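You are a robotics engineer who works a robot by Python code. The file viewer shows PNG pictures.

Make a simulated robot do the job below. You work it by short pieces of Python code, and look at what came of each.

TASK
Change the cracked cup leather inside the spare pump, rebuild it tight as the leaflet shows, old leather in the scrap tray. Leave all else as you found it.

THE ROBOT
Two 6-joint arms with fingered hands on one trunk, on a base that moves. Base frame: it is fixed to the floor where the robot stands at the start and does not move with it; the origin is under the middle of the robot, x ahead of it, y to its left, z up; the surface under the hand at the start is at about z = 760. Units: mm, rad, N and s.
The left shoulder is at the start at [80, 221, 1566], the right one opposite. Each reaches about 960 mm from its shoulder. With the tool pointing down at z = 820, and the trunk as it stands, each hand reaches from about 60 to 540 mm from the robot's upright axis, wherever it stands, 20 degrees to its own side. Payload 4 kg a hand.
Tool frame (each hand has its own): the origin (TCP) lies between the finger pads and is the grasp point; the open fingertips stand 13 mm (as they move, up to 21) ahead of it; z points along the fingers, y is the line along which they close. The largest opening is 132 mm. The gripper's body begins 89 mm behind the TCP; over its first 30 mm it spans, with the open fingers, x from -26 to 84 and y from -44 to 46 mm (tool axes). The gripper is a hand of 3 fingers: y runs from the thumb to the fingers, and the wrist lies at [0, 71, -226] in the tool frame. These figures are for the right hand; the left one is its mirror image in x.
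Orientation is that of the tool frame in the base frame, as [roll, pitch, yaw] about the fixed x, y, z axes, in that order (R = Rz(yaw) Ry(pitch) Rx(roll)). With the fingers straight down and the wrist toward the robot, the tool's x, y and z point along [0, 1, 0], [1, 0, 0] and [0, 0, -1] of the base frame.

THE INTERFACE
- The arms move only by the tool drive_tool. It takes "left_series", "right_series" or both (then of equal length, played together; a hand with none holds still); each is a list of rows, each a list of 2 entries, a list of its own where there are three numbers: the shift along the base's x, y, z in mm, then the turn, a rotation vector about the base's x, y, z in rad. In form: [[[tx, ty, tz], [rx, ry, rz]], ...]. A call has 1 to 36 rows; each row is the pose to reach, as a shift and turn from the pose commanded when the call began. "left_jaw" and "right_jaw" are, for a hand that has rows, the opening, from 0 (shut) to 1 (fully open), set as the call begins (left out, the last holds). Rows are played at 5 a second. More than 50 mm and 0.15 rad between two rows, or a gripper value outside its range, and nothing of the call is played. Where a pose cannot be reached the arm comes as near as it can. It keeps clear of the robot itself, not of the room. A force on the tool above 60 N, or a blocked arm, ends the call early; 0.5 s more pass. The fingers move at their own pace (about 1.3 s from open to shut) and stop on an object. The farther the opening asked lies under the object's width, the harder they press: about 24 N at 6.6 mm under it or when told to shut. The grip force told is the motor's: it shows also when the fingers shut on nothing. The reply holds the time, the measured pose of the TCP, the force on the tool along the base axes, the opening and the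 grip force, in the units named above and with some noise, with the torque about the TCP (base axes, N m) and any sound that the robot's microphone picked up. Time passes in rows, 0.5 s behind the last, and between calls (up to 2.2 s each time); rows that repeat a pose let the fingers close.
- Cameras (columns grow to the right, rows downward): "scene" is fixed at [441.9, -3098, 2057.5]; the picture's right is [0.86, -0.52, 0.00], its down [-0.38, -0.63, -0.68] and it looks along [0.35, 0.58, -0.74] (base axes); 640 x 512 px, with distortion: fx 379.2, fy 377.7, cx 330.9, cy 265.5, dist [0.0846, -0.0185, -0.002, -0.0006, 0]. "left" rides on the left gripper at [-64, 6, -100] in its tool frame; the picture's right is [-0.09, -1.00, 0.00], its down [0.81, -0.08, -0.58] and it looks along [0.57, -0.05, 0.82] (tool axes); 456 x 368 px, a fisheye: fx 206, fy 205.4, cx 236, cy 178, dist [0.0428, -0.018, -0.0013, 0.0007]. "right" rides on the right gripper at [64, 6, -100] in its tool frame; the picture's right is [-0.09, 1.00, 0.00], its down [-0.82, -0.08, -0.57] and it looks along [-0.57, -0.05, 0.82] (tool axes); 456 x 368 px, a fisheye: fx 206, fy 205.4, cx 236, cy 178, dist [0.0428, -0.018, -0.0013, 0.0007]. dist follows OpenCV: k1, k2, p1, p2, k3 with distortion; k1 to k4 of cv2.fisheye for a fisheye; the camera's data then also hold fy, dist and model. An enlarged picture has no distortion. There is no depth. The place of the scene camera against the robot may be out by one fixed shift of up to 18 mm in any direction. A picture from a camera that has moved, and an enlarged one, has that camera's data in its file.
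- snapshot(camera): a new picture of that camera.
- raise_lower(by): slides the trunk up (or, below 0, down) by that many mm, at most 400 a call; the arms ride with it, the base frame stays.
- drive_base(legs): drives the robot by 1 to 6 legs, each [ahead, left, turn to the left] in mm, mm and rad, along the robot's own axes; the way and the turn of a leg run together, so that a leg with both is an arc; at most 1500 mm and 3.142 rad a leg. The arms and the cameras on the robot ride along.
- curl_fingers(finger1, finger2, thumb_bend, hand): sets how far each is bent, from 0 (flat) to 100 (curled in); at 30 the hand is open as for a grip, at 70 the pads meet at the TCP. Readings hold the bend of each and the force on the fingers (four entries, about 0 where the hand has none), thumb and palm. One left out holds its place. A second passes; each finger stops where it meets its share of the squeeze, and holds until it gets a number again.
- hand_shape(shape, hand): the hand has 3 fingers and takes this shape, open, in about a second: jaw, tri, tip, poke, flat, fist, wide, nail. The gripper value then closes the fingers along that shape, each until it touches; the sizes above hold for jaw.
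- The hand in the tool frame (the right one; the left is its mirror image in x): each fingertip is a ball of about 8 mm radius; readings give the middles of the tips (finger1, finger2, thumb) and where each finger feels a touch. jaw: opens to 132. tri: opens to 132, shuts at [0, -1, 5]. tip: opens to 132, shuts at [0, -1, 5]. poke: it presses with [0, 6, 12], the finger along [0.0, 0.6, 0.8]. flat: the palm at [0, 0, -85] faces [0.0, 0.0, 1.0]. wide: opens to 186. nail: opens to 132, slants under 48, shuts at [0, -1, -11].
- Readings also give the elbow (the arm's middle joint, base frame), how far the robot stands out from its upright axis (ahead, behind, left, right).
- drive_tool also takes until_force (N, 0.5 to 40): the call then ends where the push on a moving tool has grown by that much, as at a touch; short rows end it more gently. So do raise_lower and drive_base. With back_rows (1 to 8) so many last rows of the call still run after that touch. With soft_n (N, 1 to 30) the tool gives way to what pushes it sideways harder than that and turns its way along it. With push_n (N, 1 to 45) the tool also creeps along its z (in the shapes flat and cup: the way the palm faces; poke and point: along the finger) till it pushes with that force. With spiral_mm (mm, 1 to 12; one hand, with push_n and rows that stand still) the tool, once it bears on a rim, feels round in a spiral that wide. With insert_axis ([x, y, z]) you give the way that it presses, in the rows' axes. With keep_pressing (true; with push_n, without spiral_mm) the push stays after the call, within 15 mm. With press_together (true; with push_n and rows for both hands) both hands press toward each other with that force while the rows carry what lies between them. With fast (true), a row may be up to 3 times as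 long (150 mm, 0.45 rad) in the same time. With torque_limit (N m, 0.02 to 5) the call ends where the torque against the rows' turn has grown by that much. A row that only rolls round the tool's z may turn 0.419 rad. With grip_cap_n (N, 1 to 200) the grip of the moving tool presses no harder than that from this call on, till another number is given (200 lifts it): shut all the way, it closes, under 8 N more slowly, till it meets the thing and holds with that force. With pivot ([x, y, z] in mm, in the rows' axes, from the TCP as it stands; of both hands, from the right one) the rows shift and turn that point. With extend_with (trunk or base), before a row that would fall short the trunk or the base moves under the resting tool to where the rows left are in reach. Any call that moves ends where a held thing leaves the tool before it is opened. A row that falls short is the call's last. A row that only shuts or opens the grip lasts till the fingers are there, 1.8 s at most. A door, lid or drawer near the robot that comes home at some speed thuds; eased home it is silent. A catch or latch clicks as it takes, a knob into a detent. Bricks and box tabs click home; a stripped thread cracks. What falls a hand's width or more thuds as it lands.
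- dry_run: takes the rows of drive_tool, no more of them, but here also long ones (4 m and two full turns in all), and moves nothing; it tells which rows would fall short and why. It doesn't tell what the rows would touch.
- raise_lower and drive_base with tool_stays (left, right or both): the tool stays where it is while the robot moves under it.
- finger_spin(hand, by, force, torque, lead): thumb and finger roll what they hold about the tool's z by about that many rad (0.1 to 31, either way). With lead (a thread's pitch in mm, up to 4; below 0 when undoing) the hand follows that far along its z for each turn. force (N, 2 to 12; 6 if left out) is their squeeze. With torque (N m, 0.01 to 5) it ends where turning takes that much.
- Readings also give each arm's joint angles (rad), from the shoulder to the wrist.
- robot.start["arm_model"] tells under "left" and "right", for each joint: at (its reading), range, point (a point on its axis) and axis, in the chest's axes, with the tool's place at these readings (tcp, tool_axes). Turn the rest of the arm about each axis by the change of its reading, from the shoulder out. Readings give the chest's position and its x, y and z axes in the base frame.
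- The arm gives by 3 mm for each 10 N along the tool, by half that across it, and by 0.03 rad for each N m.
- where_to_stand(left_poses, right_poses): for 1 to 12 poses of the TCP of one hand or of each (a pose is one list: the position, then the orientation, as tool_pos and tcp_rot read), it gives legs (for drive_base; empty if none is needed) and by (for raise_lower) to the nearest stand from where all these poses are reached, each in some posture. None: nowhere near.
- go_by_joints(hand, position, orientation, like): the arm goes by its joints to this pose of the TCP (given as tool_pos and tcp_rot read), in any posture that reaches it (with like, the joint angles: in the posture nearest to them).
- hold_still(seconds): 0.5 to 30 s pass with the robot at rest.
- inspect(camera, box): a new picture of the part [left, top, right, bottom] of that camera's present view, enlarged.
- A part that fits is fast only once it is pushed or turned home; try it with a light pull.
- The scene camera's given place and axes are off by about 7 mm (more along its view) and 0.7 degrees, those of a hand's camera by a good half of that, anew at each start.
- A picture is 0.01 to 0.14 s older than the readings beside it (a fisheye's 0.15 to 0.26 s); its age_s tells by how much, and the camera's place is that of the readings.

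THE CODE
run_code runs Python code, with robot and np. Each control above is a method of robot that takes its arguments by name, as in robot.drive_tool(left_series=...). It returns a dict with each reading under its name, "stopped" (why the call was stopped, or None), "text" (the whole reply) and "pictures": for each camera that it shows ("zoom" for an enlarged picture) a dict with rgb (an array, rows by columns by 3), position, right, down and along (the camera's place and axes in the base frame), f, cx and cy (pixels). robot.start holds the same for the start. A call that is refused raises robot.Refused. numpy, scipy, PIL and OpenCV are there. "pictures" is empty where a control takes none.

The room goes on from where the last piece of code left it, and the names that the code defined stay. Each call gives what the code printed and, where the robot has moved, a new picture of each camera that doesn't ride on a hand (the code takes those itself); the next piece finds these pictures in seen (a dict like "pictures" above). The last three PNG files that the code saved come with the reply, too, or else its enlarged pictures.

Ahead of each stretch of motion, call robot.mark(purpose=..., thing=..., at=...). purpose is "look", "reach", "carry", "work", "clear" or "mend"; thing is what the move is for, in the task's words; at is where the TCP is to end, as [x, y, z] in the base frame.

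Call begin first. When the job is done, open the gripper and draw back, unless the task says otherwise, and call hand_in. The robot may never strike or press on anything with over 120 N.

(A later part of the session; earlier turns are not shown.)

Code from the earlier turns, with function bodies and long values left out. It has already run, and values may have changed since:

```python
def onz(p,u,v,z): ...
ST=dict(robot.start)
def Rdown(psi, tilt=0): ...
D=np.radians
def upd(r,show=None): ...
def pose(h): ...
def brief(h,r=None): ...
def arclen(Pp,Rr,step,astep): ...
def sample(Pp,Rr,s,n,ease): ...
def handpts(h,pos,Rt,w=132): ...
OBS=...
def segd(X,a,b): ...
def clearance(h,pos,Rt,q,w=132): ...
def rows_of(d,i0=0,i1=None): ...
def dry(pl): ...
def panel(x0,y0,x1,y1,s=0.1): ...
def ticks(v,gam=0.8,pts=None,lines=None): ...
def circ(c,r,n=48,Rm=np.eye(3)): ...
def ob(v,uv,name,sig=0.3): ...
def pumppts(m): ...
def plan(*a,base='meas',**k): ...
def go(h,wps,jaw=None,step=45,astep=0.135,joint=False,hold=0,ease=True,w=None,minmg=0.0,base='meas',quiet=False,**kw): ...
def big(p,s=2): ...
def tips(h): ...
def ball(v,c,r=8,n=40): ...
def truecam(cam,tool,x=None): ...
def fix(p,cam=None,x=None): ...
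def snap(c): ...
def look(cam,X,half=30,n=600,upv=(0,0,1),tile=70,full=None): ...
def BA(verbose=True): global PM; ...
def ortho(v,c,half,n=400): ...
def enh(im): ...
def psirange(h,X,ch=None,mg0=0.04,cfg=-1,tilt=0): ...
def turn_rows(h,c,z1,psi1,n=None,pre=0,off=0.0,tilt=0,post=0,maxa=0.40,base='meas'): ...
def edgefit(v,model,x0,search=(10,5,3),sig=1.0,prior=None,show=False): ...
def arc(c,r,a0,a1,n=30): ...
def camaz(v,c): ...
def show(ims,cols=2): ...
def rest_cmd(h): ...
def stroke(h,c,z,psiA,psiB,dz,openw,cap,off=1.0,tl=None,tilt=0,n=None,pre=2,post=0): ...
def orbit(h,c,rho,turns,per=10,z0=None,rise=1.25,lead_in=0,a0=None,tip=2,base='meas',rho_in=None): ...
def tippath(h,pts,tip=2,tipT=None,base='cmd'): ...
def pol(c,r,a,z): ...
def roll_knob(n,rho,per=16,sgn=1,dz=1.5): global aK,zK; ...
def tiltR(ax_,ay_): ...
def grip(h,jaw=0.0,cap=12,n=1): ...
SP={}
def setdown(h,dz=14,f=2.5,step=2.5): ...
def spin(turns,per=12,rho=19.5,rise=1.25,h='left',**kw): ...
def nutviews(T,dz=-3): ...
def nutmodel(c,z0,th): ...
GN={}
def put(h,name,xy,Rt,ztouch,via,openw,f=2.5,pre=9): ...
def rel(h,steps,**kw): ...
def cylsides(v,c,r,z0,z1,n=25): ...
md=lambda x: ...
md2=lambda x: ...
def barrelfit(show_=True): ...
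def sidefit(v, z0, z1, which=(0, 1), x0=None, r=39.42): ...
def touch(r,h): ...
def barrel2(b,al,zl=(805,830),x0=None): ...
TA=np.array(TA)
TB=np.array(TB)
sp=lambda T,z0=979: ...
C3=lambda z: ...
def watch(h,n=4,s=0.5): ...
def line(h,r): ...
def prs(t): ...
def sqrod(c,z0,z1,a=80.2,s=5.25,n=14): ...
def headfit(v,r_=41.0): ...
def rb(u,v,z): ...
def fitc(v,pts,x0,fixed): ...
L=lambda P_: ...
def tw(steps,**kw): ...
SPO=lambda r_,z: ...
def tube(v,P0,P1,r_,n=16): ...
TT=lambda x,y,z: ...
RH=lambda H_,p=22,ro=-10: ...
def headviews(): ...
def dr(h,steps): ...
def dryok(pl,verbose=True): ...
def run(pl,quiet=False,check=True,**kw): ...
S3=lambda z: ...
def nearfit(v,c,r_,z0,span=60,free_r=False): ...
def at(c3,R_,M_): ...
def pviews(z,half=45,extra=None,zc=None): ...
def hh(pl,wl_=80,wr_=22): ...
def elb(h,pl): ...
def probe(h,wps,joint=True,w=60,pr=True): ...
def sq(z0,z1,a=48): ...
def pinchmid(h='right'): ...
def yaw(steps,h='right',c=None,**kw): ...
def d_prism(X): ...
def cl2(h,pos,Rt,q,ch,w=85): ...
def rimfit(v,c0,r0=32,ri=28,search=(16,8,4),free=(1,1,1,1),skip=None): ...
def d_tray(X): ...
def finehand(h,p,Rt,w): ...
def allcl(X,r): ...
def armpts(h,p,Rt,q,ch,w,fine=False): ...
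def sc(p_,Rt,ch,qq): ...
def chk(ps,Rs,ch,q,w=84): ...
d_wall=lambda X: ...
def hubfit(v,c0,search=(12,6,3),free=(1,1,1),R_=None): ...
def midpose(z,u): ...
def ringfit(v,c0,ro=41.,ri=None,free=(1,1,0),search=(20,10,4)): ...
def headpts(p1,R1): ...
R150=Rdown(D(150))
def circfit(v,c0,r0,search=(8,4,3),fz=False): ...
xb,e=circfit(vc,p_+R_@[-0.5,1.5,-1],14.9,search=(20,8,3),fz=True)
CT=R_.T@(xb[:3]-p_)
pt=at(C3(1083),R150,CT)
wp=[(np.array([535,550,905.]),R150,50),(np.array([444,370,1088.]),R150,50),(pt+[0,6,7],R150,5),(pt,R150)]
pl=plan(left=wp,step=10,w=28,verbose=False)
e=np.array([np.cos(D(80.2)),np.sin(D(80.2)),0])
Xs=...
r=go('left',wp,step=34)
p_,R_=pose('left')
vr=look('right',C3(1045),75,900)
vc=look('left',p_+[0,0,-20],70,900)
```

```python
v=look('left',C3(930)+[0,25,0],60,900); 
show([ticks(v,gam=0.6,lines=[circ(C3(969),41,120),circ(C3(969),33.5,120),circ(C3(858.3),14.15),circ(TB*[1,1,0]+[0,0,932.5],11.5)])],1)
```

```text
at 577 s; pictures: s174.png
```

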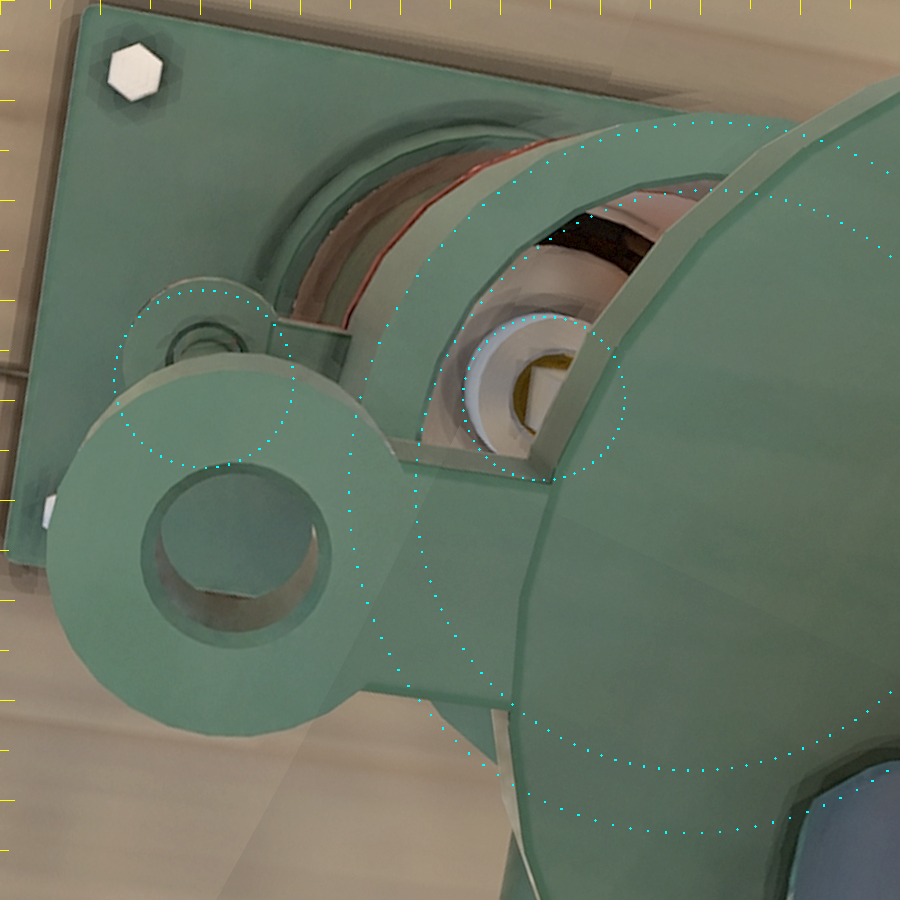

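```python
r=upd(robot.drive_tool(left_series=[[[-0.1,2.2,-z],[0,0,0]] for z in (0.5,2.5,5.,8.,11.,14.)],until_force=2)); line('left',r)
p_,R_=pose('left')
vr=look('right',C3(1040),55,900); vc=look('left',p_+[0,0,-5],25,900)
show([ticks(vr,gam=0.7,pts=[C3(1051.3),TA,TB]),ticks(vc,gam=0.6,pts=[C3(1051.3)])],2)
```

```text
579.7 [469.9, 230.8, 1067.2] F [0.2, -0.2, -3.9] mean  T [-0.05, -0.04, 0.03] w 26.6 gf 15.8 ff [6.3, 6.4, 0.0, 0.0, 11.2, 0.1] [[-8.0, 13.7, 3.7], [8.4, 14.1, 4.5], [1.2, -13.7, 2.7]]
at 580 s; pictures: scene, s175.png
```

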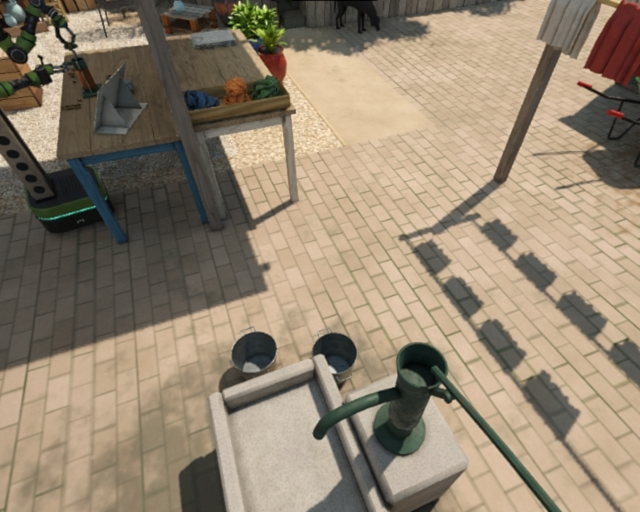

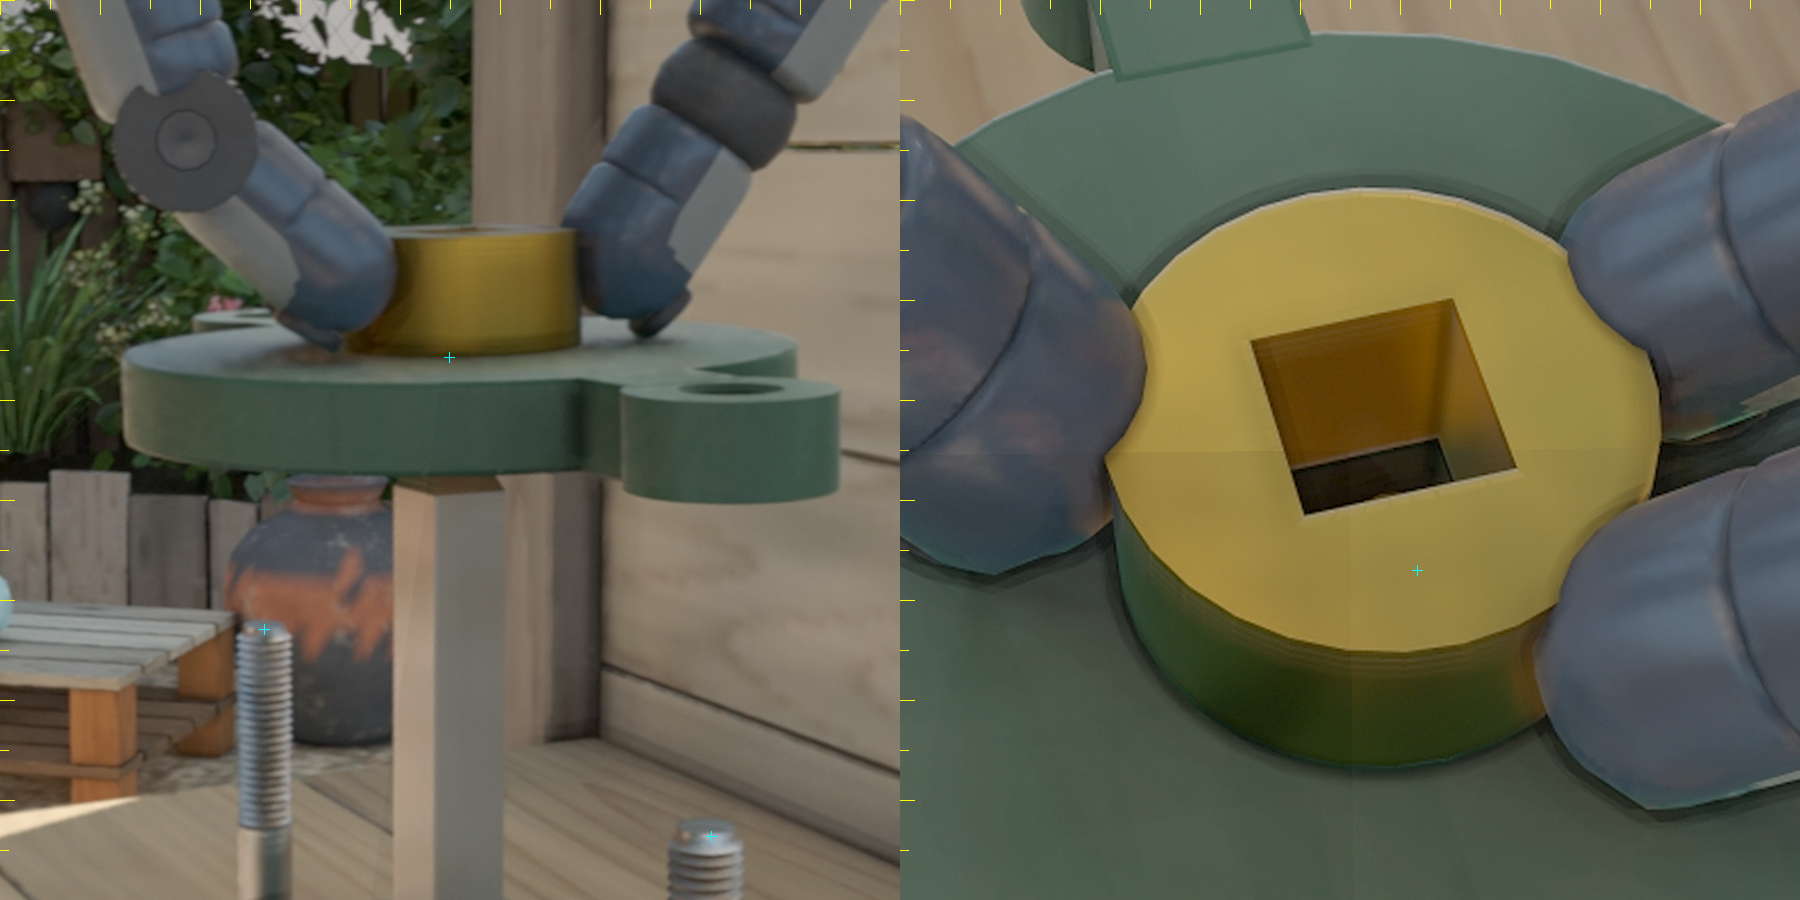

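```python
r=upd(robot.drive_tool(left_series=[[[-1.1,1.0,-z],[0,0,0]] for z in (1.,3.5,6.,9.,12.,16.,20.,25.,30.)],until_force=2.5)); line('left',r)
p_,R_=pose('left')
vr=look('right',C3(1020),70,900); vc=look('left',p_+[0,0,-20],70,900)
show([ticks(vr,gam=0.7,pts=[C3(1051.3),TA,TB]),ticks(vc,gam=0.6,pts=[C3(1051.3),TA,TB])],2)
```

```text
582.2 [468.4, 232.8, 1036.8] F [-0.3, -1.4, -5.9] mean  T [-0.02, 0.0, 0.01] w 26.5 gf 15.9 ff [6.1, 6.7, 0.1, 0.0, 11.4, 0.1] [[-7.9, 13.5, 3.2], [9.4, 14.0, 4.1], [0.7, -13.6, 3.5]]
at 582 s; pictures: scene, s176.png
```

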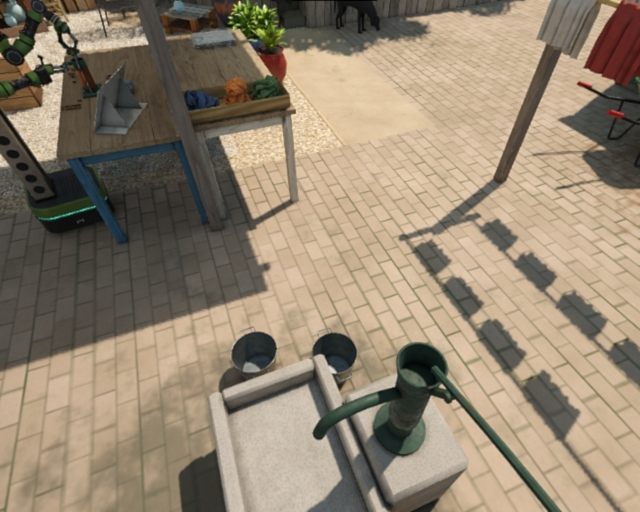

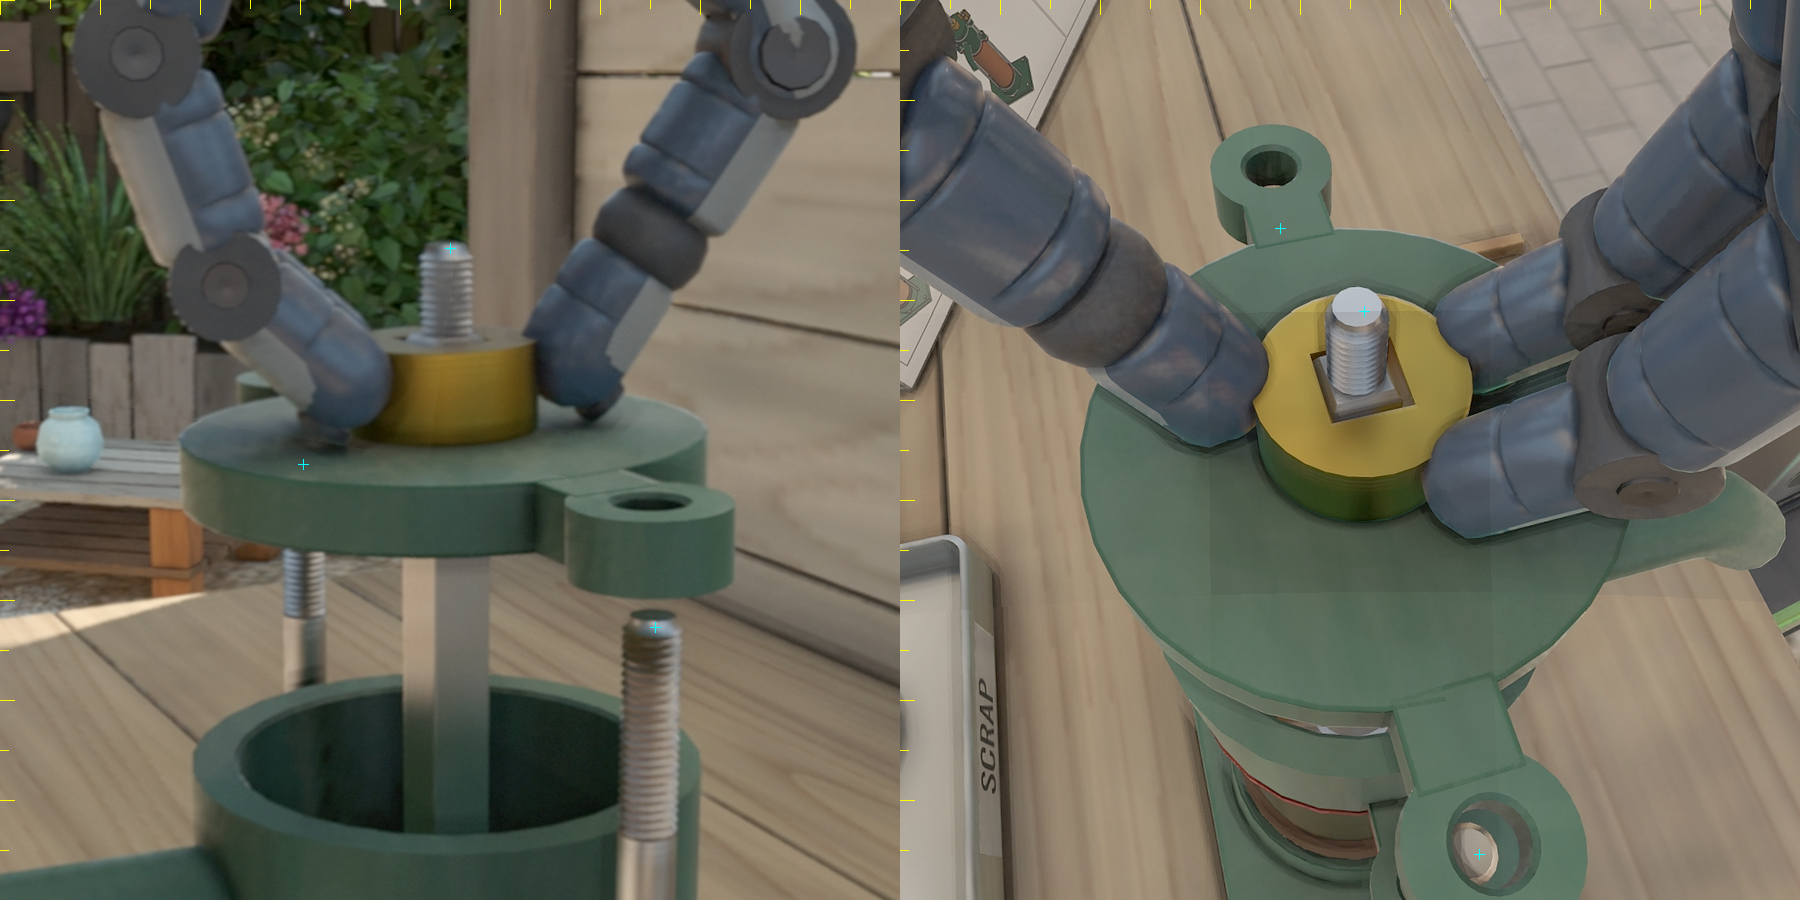

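```python
ve=look('left',TB,14,900,upv=(0,1,0)); vr=look('right',TA+[0,0,8],22,900); f=fix(ve); print(f['position'])
show([ticks(ve,gam=0.55,pts=[TB]),ticks(vr,gam=0.6,pts=[TA])],2)
```

```text
[ 495.89  291.48 1132.27]
at 582 s; pictures: s177.png
```

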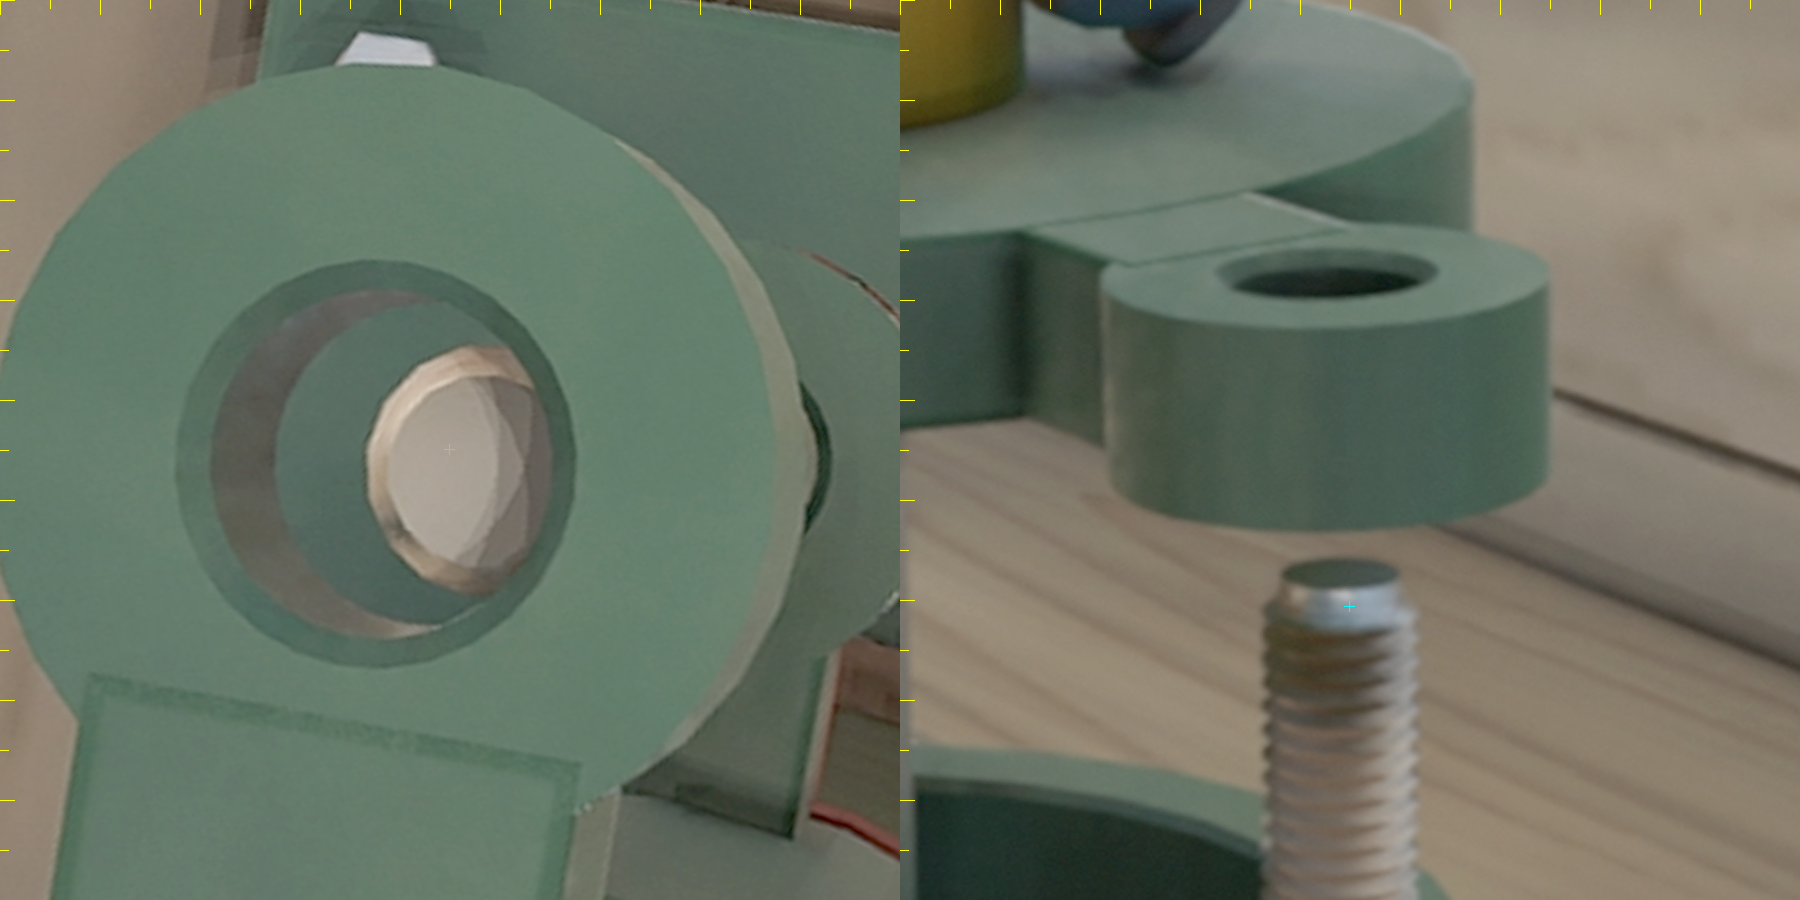

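```python
r=upd(robot.drive_tool(left_series=[[[0.5,-0.3,-z],[0,0,0]] for z in (2.,5.,8.,12.,17.,22.,27.,32.,36.,39.,42.,45.,47.)],until_force=4)); line('left',r)
vr=look('right',C3(985),70,900); vc=look('left',C3(980),70,900)
show([ticks(vr,gam=0.7,pts=[C3(1051.3),TA,TB]),ticks(vc,gam=0.6,pts=[C3(1051.3),TA,TB])],2)
```

```text
585.4 [468.5, 233.5, 995.4] F [0.1, 1.1, -1.4] mean  T [0.03, 0.01, -0.01] w 23.6 gf 16.1 ff [5.3, 6.4, 0.0, 0.0, 11.2, 0.1] [[-8.7, 13.5, 5.0], [8.6, 13.7, 3.8], [0.7, -13.6, 3.1]] stopped in row 13 (left hand): the force on the tool changed by as much as was asked; the commanded pose now lies on the row's line, as far along as the tool got
at 585 s; pictures: scene, s178.png
```

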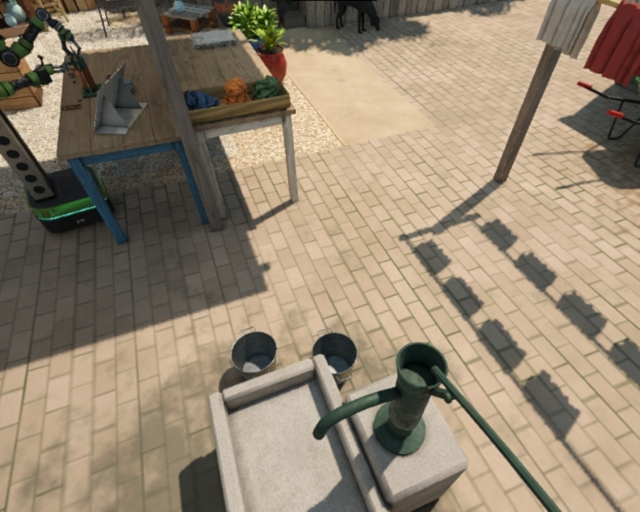

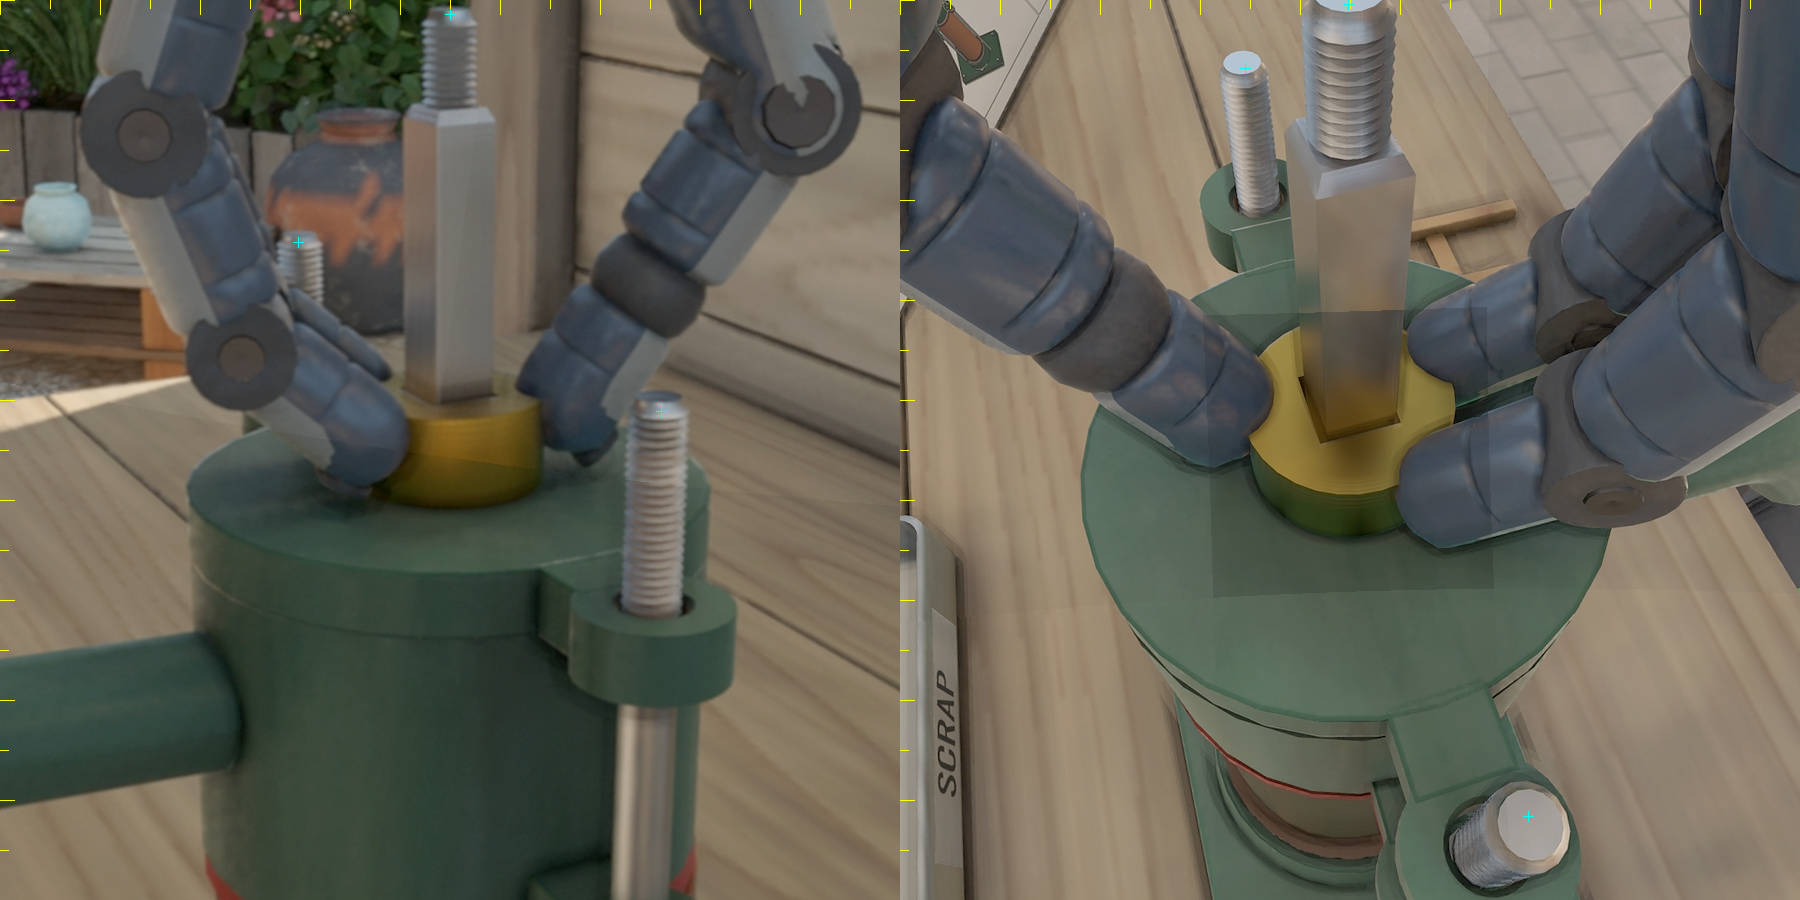

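```python
robot.mark(purpose='clear',thing='cap',at=[480,260,1035])
r=upd(robot.drive_tool(left_series=[[[0,0,0],[0,0,0]]],left_jaw=38/132,grip_cap_n=200)); line('left',r)
OBS['pump']=(C3(760),C3(945),42)
p_,R_=pose('left'); ps=SP['left spacer'][0]; R160=Rdown(D(155))
wp=[(p_+[0,0,36],R150,12),(p_+[22,42,44],R150,25),(np.array([440,400,990.]),R150,60),(ps+[0,0,80],R160,30),(ps+[0,0,24],R160)]
pl,ok=probe('left',wp,joint=False,w=38)
pl=plan(left=wp,step=8,w=38,verbose=False); print([int(min((segd(finehand('left',p1,R1,38)[0],*OBS[k][:2])-finehand('left',p1,R1,38)[1]-6).min() for k in('rod','rodB'))) for p1,R1 in zip(pl['left']['P'],pl['left']['R'])][:22])
```

```text
586.8 [469.0, 232.3, 995.6] F [0.4, -0.3, 0.1] mean [0.11, 0.11, -0.03] T [-0.03, -0.02, 0.0] w 37.5 gf 0.0 ff [0.1, 0.1, 0.1, 0.1, 0.2, 0.0]   
  ok 11 {'pump': 23, 'rod': 11, 'rodA': 37, 'rodB': 14, 'knob': 54, 'head': 453, 'piston': 296, 'spout': 44, 'table': 24, 'leaflet': 340} 0.24
[12, 12, 12, 12, 10, 9, 11, 14, 18, 18, 19, 20, 21, 21, 17, 15, 15, 17, 20, 25, 31, 36]
at 587 s; pictures: scene
```

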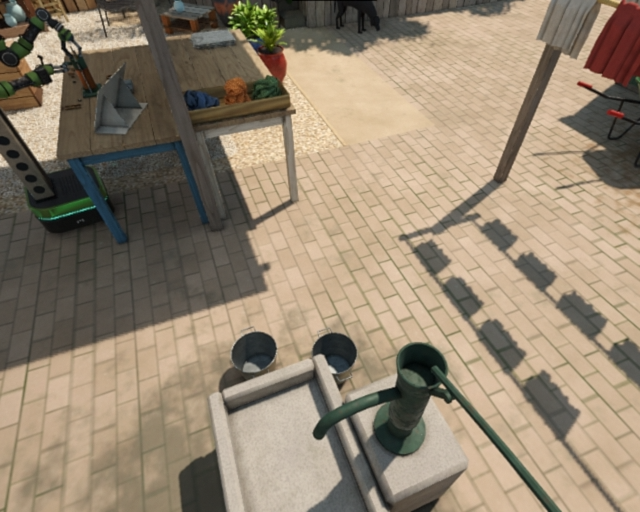

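```python
robot.mark(purpose='reach',thing='left spacer',at=list(ps))
wp[0]=(p_+[0,0,40],R150,12); wp[1]=(p_+[22,42,50],R150,25)
r=go('left',wp,step=38)
c=np.array([383.4,440.5,768]); vc=look('left',c,25,900)
show([ticks(vc,lines=[circ(c,10),circ(c,5)])],1); print(tips('left'))
```

```text
left rows 13 min margin 0.23@4 max dq 0.09 q [ 0.8  -0.08  0.    1.69  0.66 -1.39  1.86] {'pump': 20, 'rod': 10, 'rodA': 36, 'rodB': 13, 'knob': 54, 'spout': 40, 'table': 24}
left t 590.4 pos [385.  441.1 797.2] rpy [-179.9   -0.2 -115.3] F [-0.7, -0.2, 0.5] T [0.01, 0.02, 0.0] w 38.4 gf 0.1 ff [0.0, 0.1, 0.0, 0.1, 0.0, 0.0] | stopped: None
   ["left joints allow a turn about the tool's z of: [1.047, -0.873]", 'stops so far: 2, the hardest at 91 N']
[[366.05 463.44 791.68]
 [355.51 441.65 792.88]
 [410.12 429.41 793.67]]
at 590 s; pictures: scene, s179.png
```

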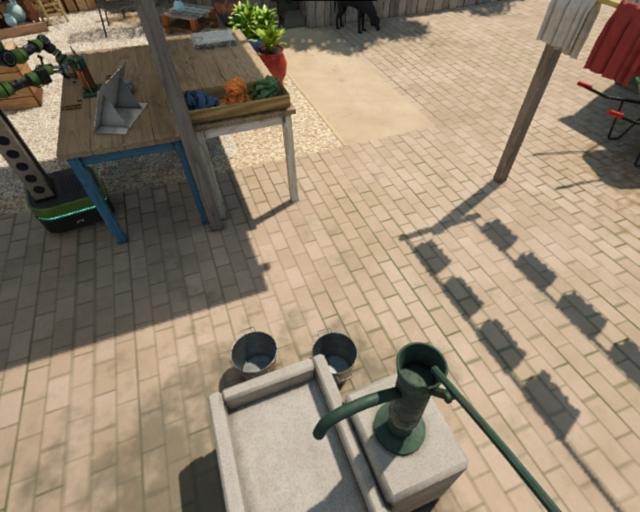

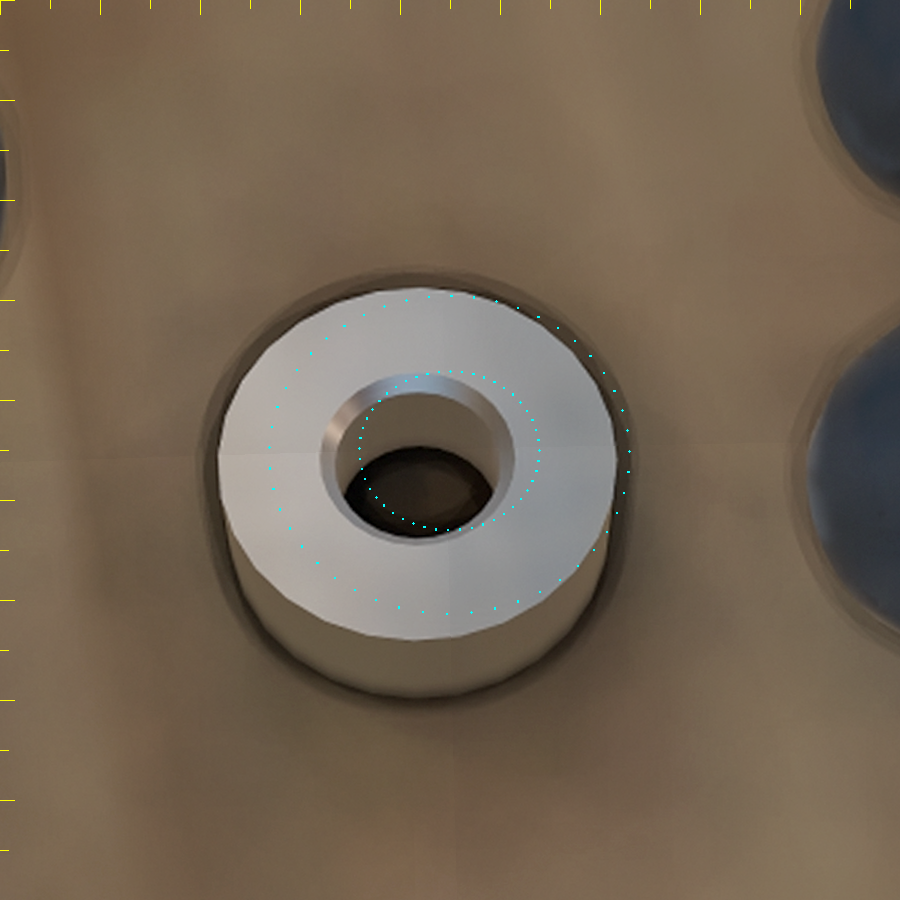

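```python
f=fix(vc); c0=(onz(f,417,288,768)+onz(f,417,639,768))/2; xs,e=circfit(vc,c0,11.); print(xs,e)
p_,R_=pose('left'); tg=xs[:3]-2.2*R_[:,1]; d=tg-p_; print(d)
rows=[[[d[0]*u,d[1]*u,float(z)],[0,0,0]] for u,z in ((0.6,-5),(1,-10),(1,-15),(1,-19),(1,-22),(1,-24.5),(1,-27))]
r=upd(robot.drive_tool(left_series=rows,left_jaw=31/132,until_force=2.5)); line('left',r)
vc=look('left',xs[:3],25,900); x2,e=circfit(vc,xs[:3],11.,search=(25,8,3)); p_,R_=pose('left'); print(x2,e,R_.T@(x2[:3]-p_))
show([ticks(vc,lines=[circ(x2[:3],x2[3])]+[ball(vc,t) for t in tips('left')])],1)
```

```text
[385.25 440.28 768.    11.01] 0.2683954232212331
[  2.24  -1.76 -29.19]
592.6 [386.2, 438.1, 774.5] F [0.4, 0.2, 0.0] mean  T [-0.01, -0.01, -0.04] w 31.5 gf 0.1 ff [0.1, 0.0, 0.0, 0.1, 0.0, 0.1]  stopped in row 7 (left hand): the force on the tool changed by as much as was asked; the commanded pose now lies on the row's line, as far along as the tool got 
[383.44 440.62 768.    11.17] 0.5431129119129507 [-1.12  3.59  6.49]
at 593 s; pictures: scene, s180.png
```

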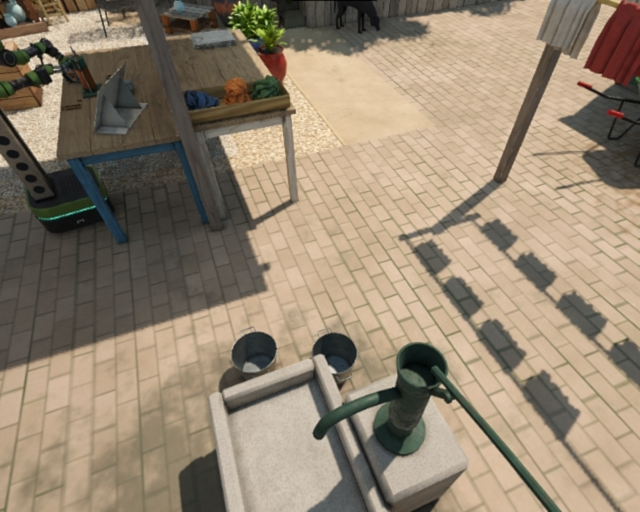

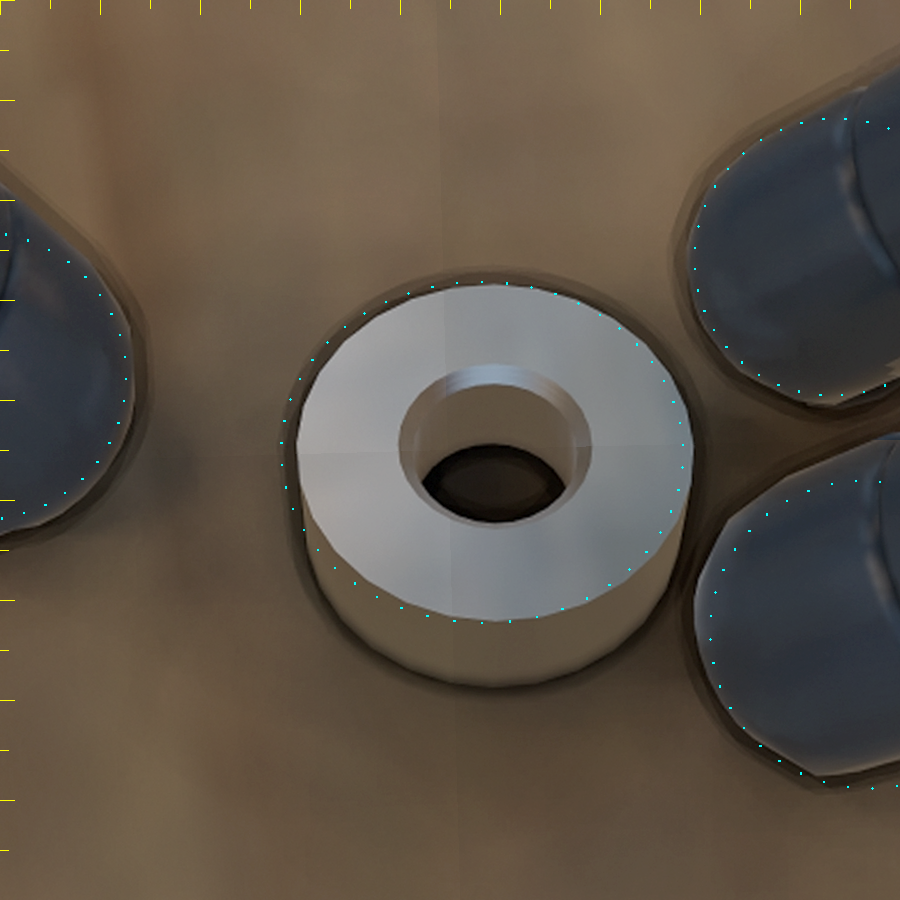

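```python
d=R_@np.array([-0.8,1.6,0.3])
r=upd(robot.drive_tool(left_series=[[[float(x) for x in d],[0,0,0]]]*5,left_jaw=11/132,grip_cap_n=6)); line('left',r)
if ST['left_finger forces'][4]<2: r=upd(robot.drive_tool(left_series=[[[0,0,0],[0,0,0]]]*3)); line('left',r)
robot.mark(purpose='carry',thing='left spacer',at=[479,290,993])
r=upd(robot.drive_tool(left_series=[[[0,0,z],[0,0,0]] for z in (4.,12.,22.)])); line('left',r)
p_,R_=pose('left'); c=p_+R_@[0,2.4,6]; vc=look('left',c,25,900)
show([ticks(vc,lines=[circ(c,11)])],1)
```

```text
594.0 [387.6, 439.0, 774.6] F [-1.0, 0.3, -0.1] mean [0.15, -0.15, 0.56] T [0.01, 0.02, 0.02] w 16.8 gf 4.3 ff [1.4, 1.2, 0.0, 0.1, 2.3, 0.0] [[-6.5, 10.6, 5.9], [7.1, 10.9, 6.2], [-0.2, -6.9, 5.3]]  
595.2 [386.3, 439.6, 784.6] F [0.3, 0.0, -0.5] mean  T [0.03, -0.01, -0.01] w 10.3 gf 5.5 ff [0.0, 0.0, 0.0, 0.1, 0.0, 0.0]  stopped in row 3 (left hand): the held thing left the tool; the commanded pose is now the measured one
at 595 s; pictures: scene, s181.png
```

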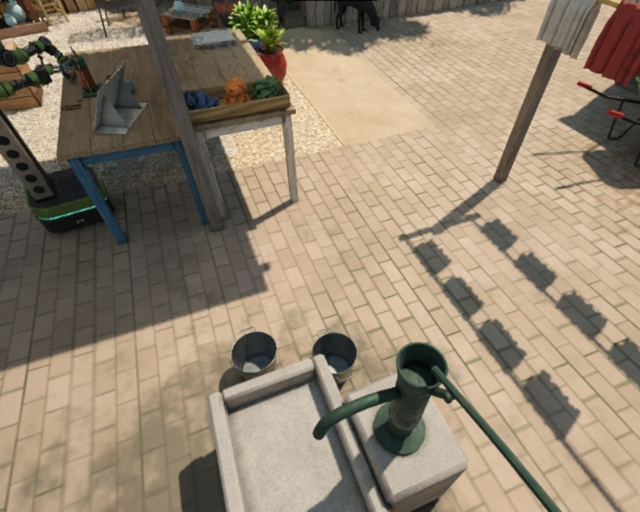

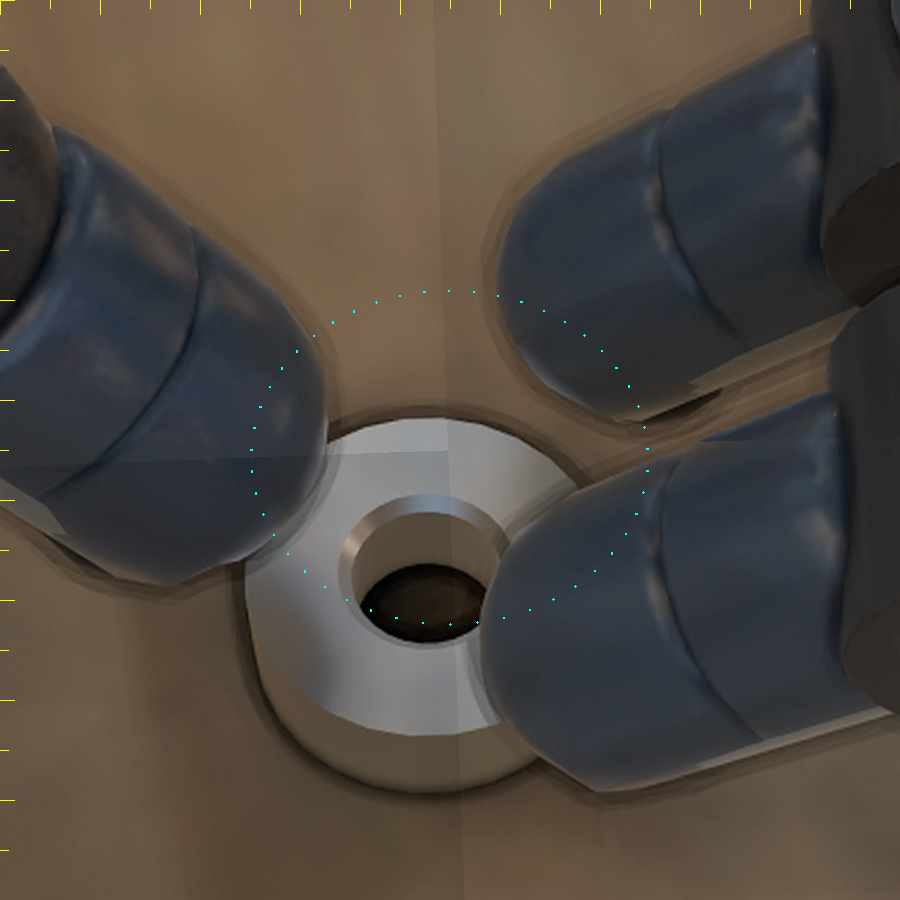

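```python
robot.mark(purpose='mend',thing='left spacer',at=[386,440,774])
r=upd(robot.drive_tool(left_series=[[[0,0,14],[0,0,0]],[[0,0,28],[0,0,0]]],grip_cap_n=200))
r=upd(robot.hand_shape(shape='nail',hand='left')); line('left',r); print(ST['left_fingertips'])
vc=look('left',[384,440.5,768],25,900); xs,e=circfit(vc,[384.5,440.3,768],11.,search=(25,8,3)); print(xs,e)
show([ticks(vc,lines=[circ(xs[:3],xs[3])])],1)
```

```text
597.1 [386.6, 440.4, 814.1] F [-0.4, -0.8, 0.8] mean  T [0.01, -0.04, -0.02] w 130.5 gf 0.1 ff [0.0, 0.0, 0.1, 0.0, 0.0, 0.1]   
[[-11.9, 70.3, 7.0], [11.9, 70.9, 7.2], [-0.1, -69.8, 5.6]]
[384.83 440.21 768.    11.04] 0.4303504713553342
at 597 s; pictures: scene, s182.png
```

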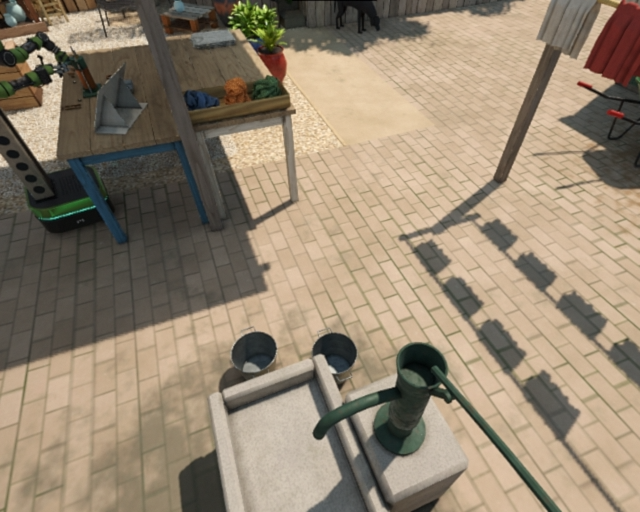

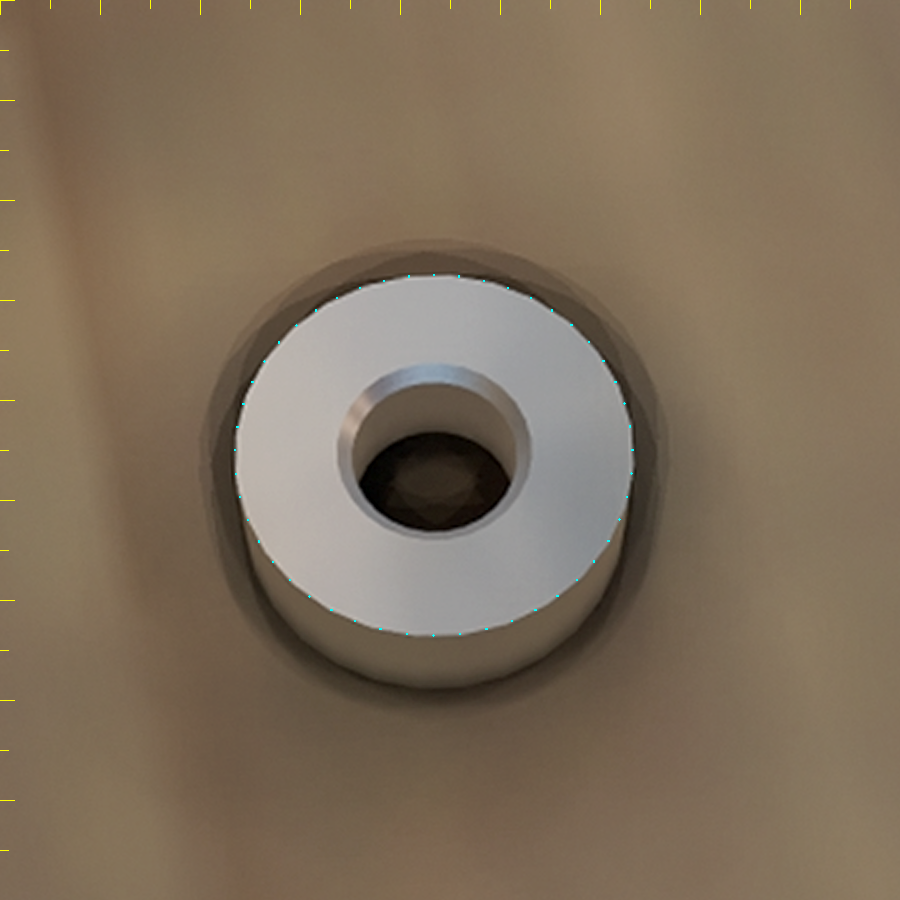

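```python
p_,R_=pose('left'); d=xs[:3]-2.0*R_[:,1]-p_
rows=[[[d[0]*u,d[1]*u,float(z)],[0,0,0]] for u,z in ((0.2,-1),(0.4,-3),(0.7,-8),(1,-15),(1,-23),(1,-29),(1,-32))]
r=upd(robot.drive_tool(left_series=rows,left_jaw=33/132)); line('left',r); print(ST['left_fingertips'],ST['left_bend'])
vc=look('left',xs[:3]+[0,0,3],40,900); x2,e=circfit(vc,xs[:3],11.,search=(20,8,3)); p_,R_=pose('left'); print(x2,e,R_.T@(x2[:3]-p_))
vr=look('right',p_,45,900)
show([ticks(vc,lines=[circ(x2[:3],x2[3])]+[ball(vc,t) for t in tips('left')]),ticks(vr)],2)
```

```text
599.1 [386.3, 439.7, 783.2] F [-0.3, 0.2, 0.6] mean  T [0.0, 0.0, -0.01] w 33.6 gf 0.1 ff [0.1, 0.0, 0.0, 0.0, 0.1, 0.0]   
[[-11.8, 24.1, -11.6], [11.7, 25.1, -10.7], [0.4, -24.7, -12.8]] [65.0, 65.0, 48.0]
[385.11 440.23 768.    11.05] 0.23705153168617907 [-0.04  1.34 15.2 ]
at 599 s; pictures: scene, s183.png
```

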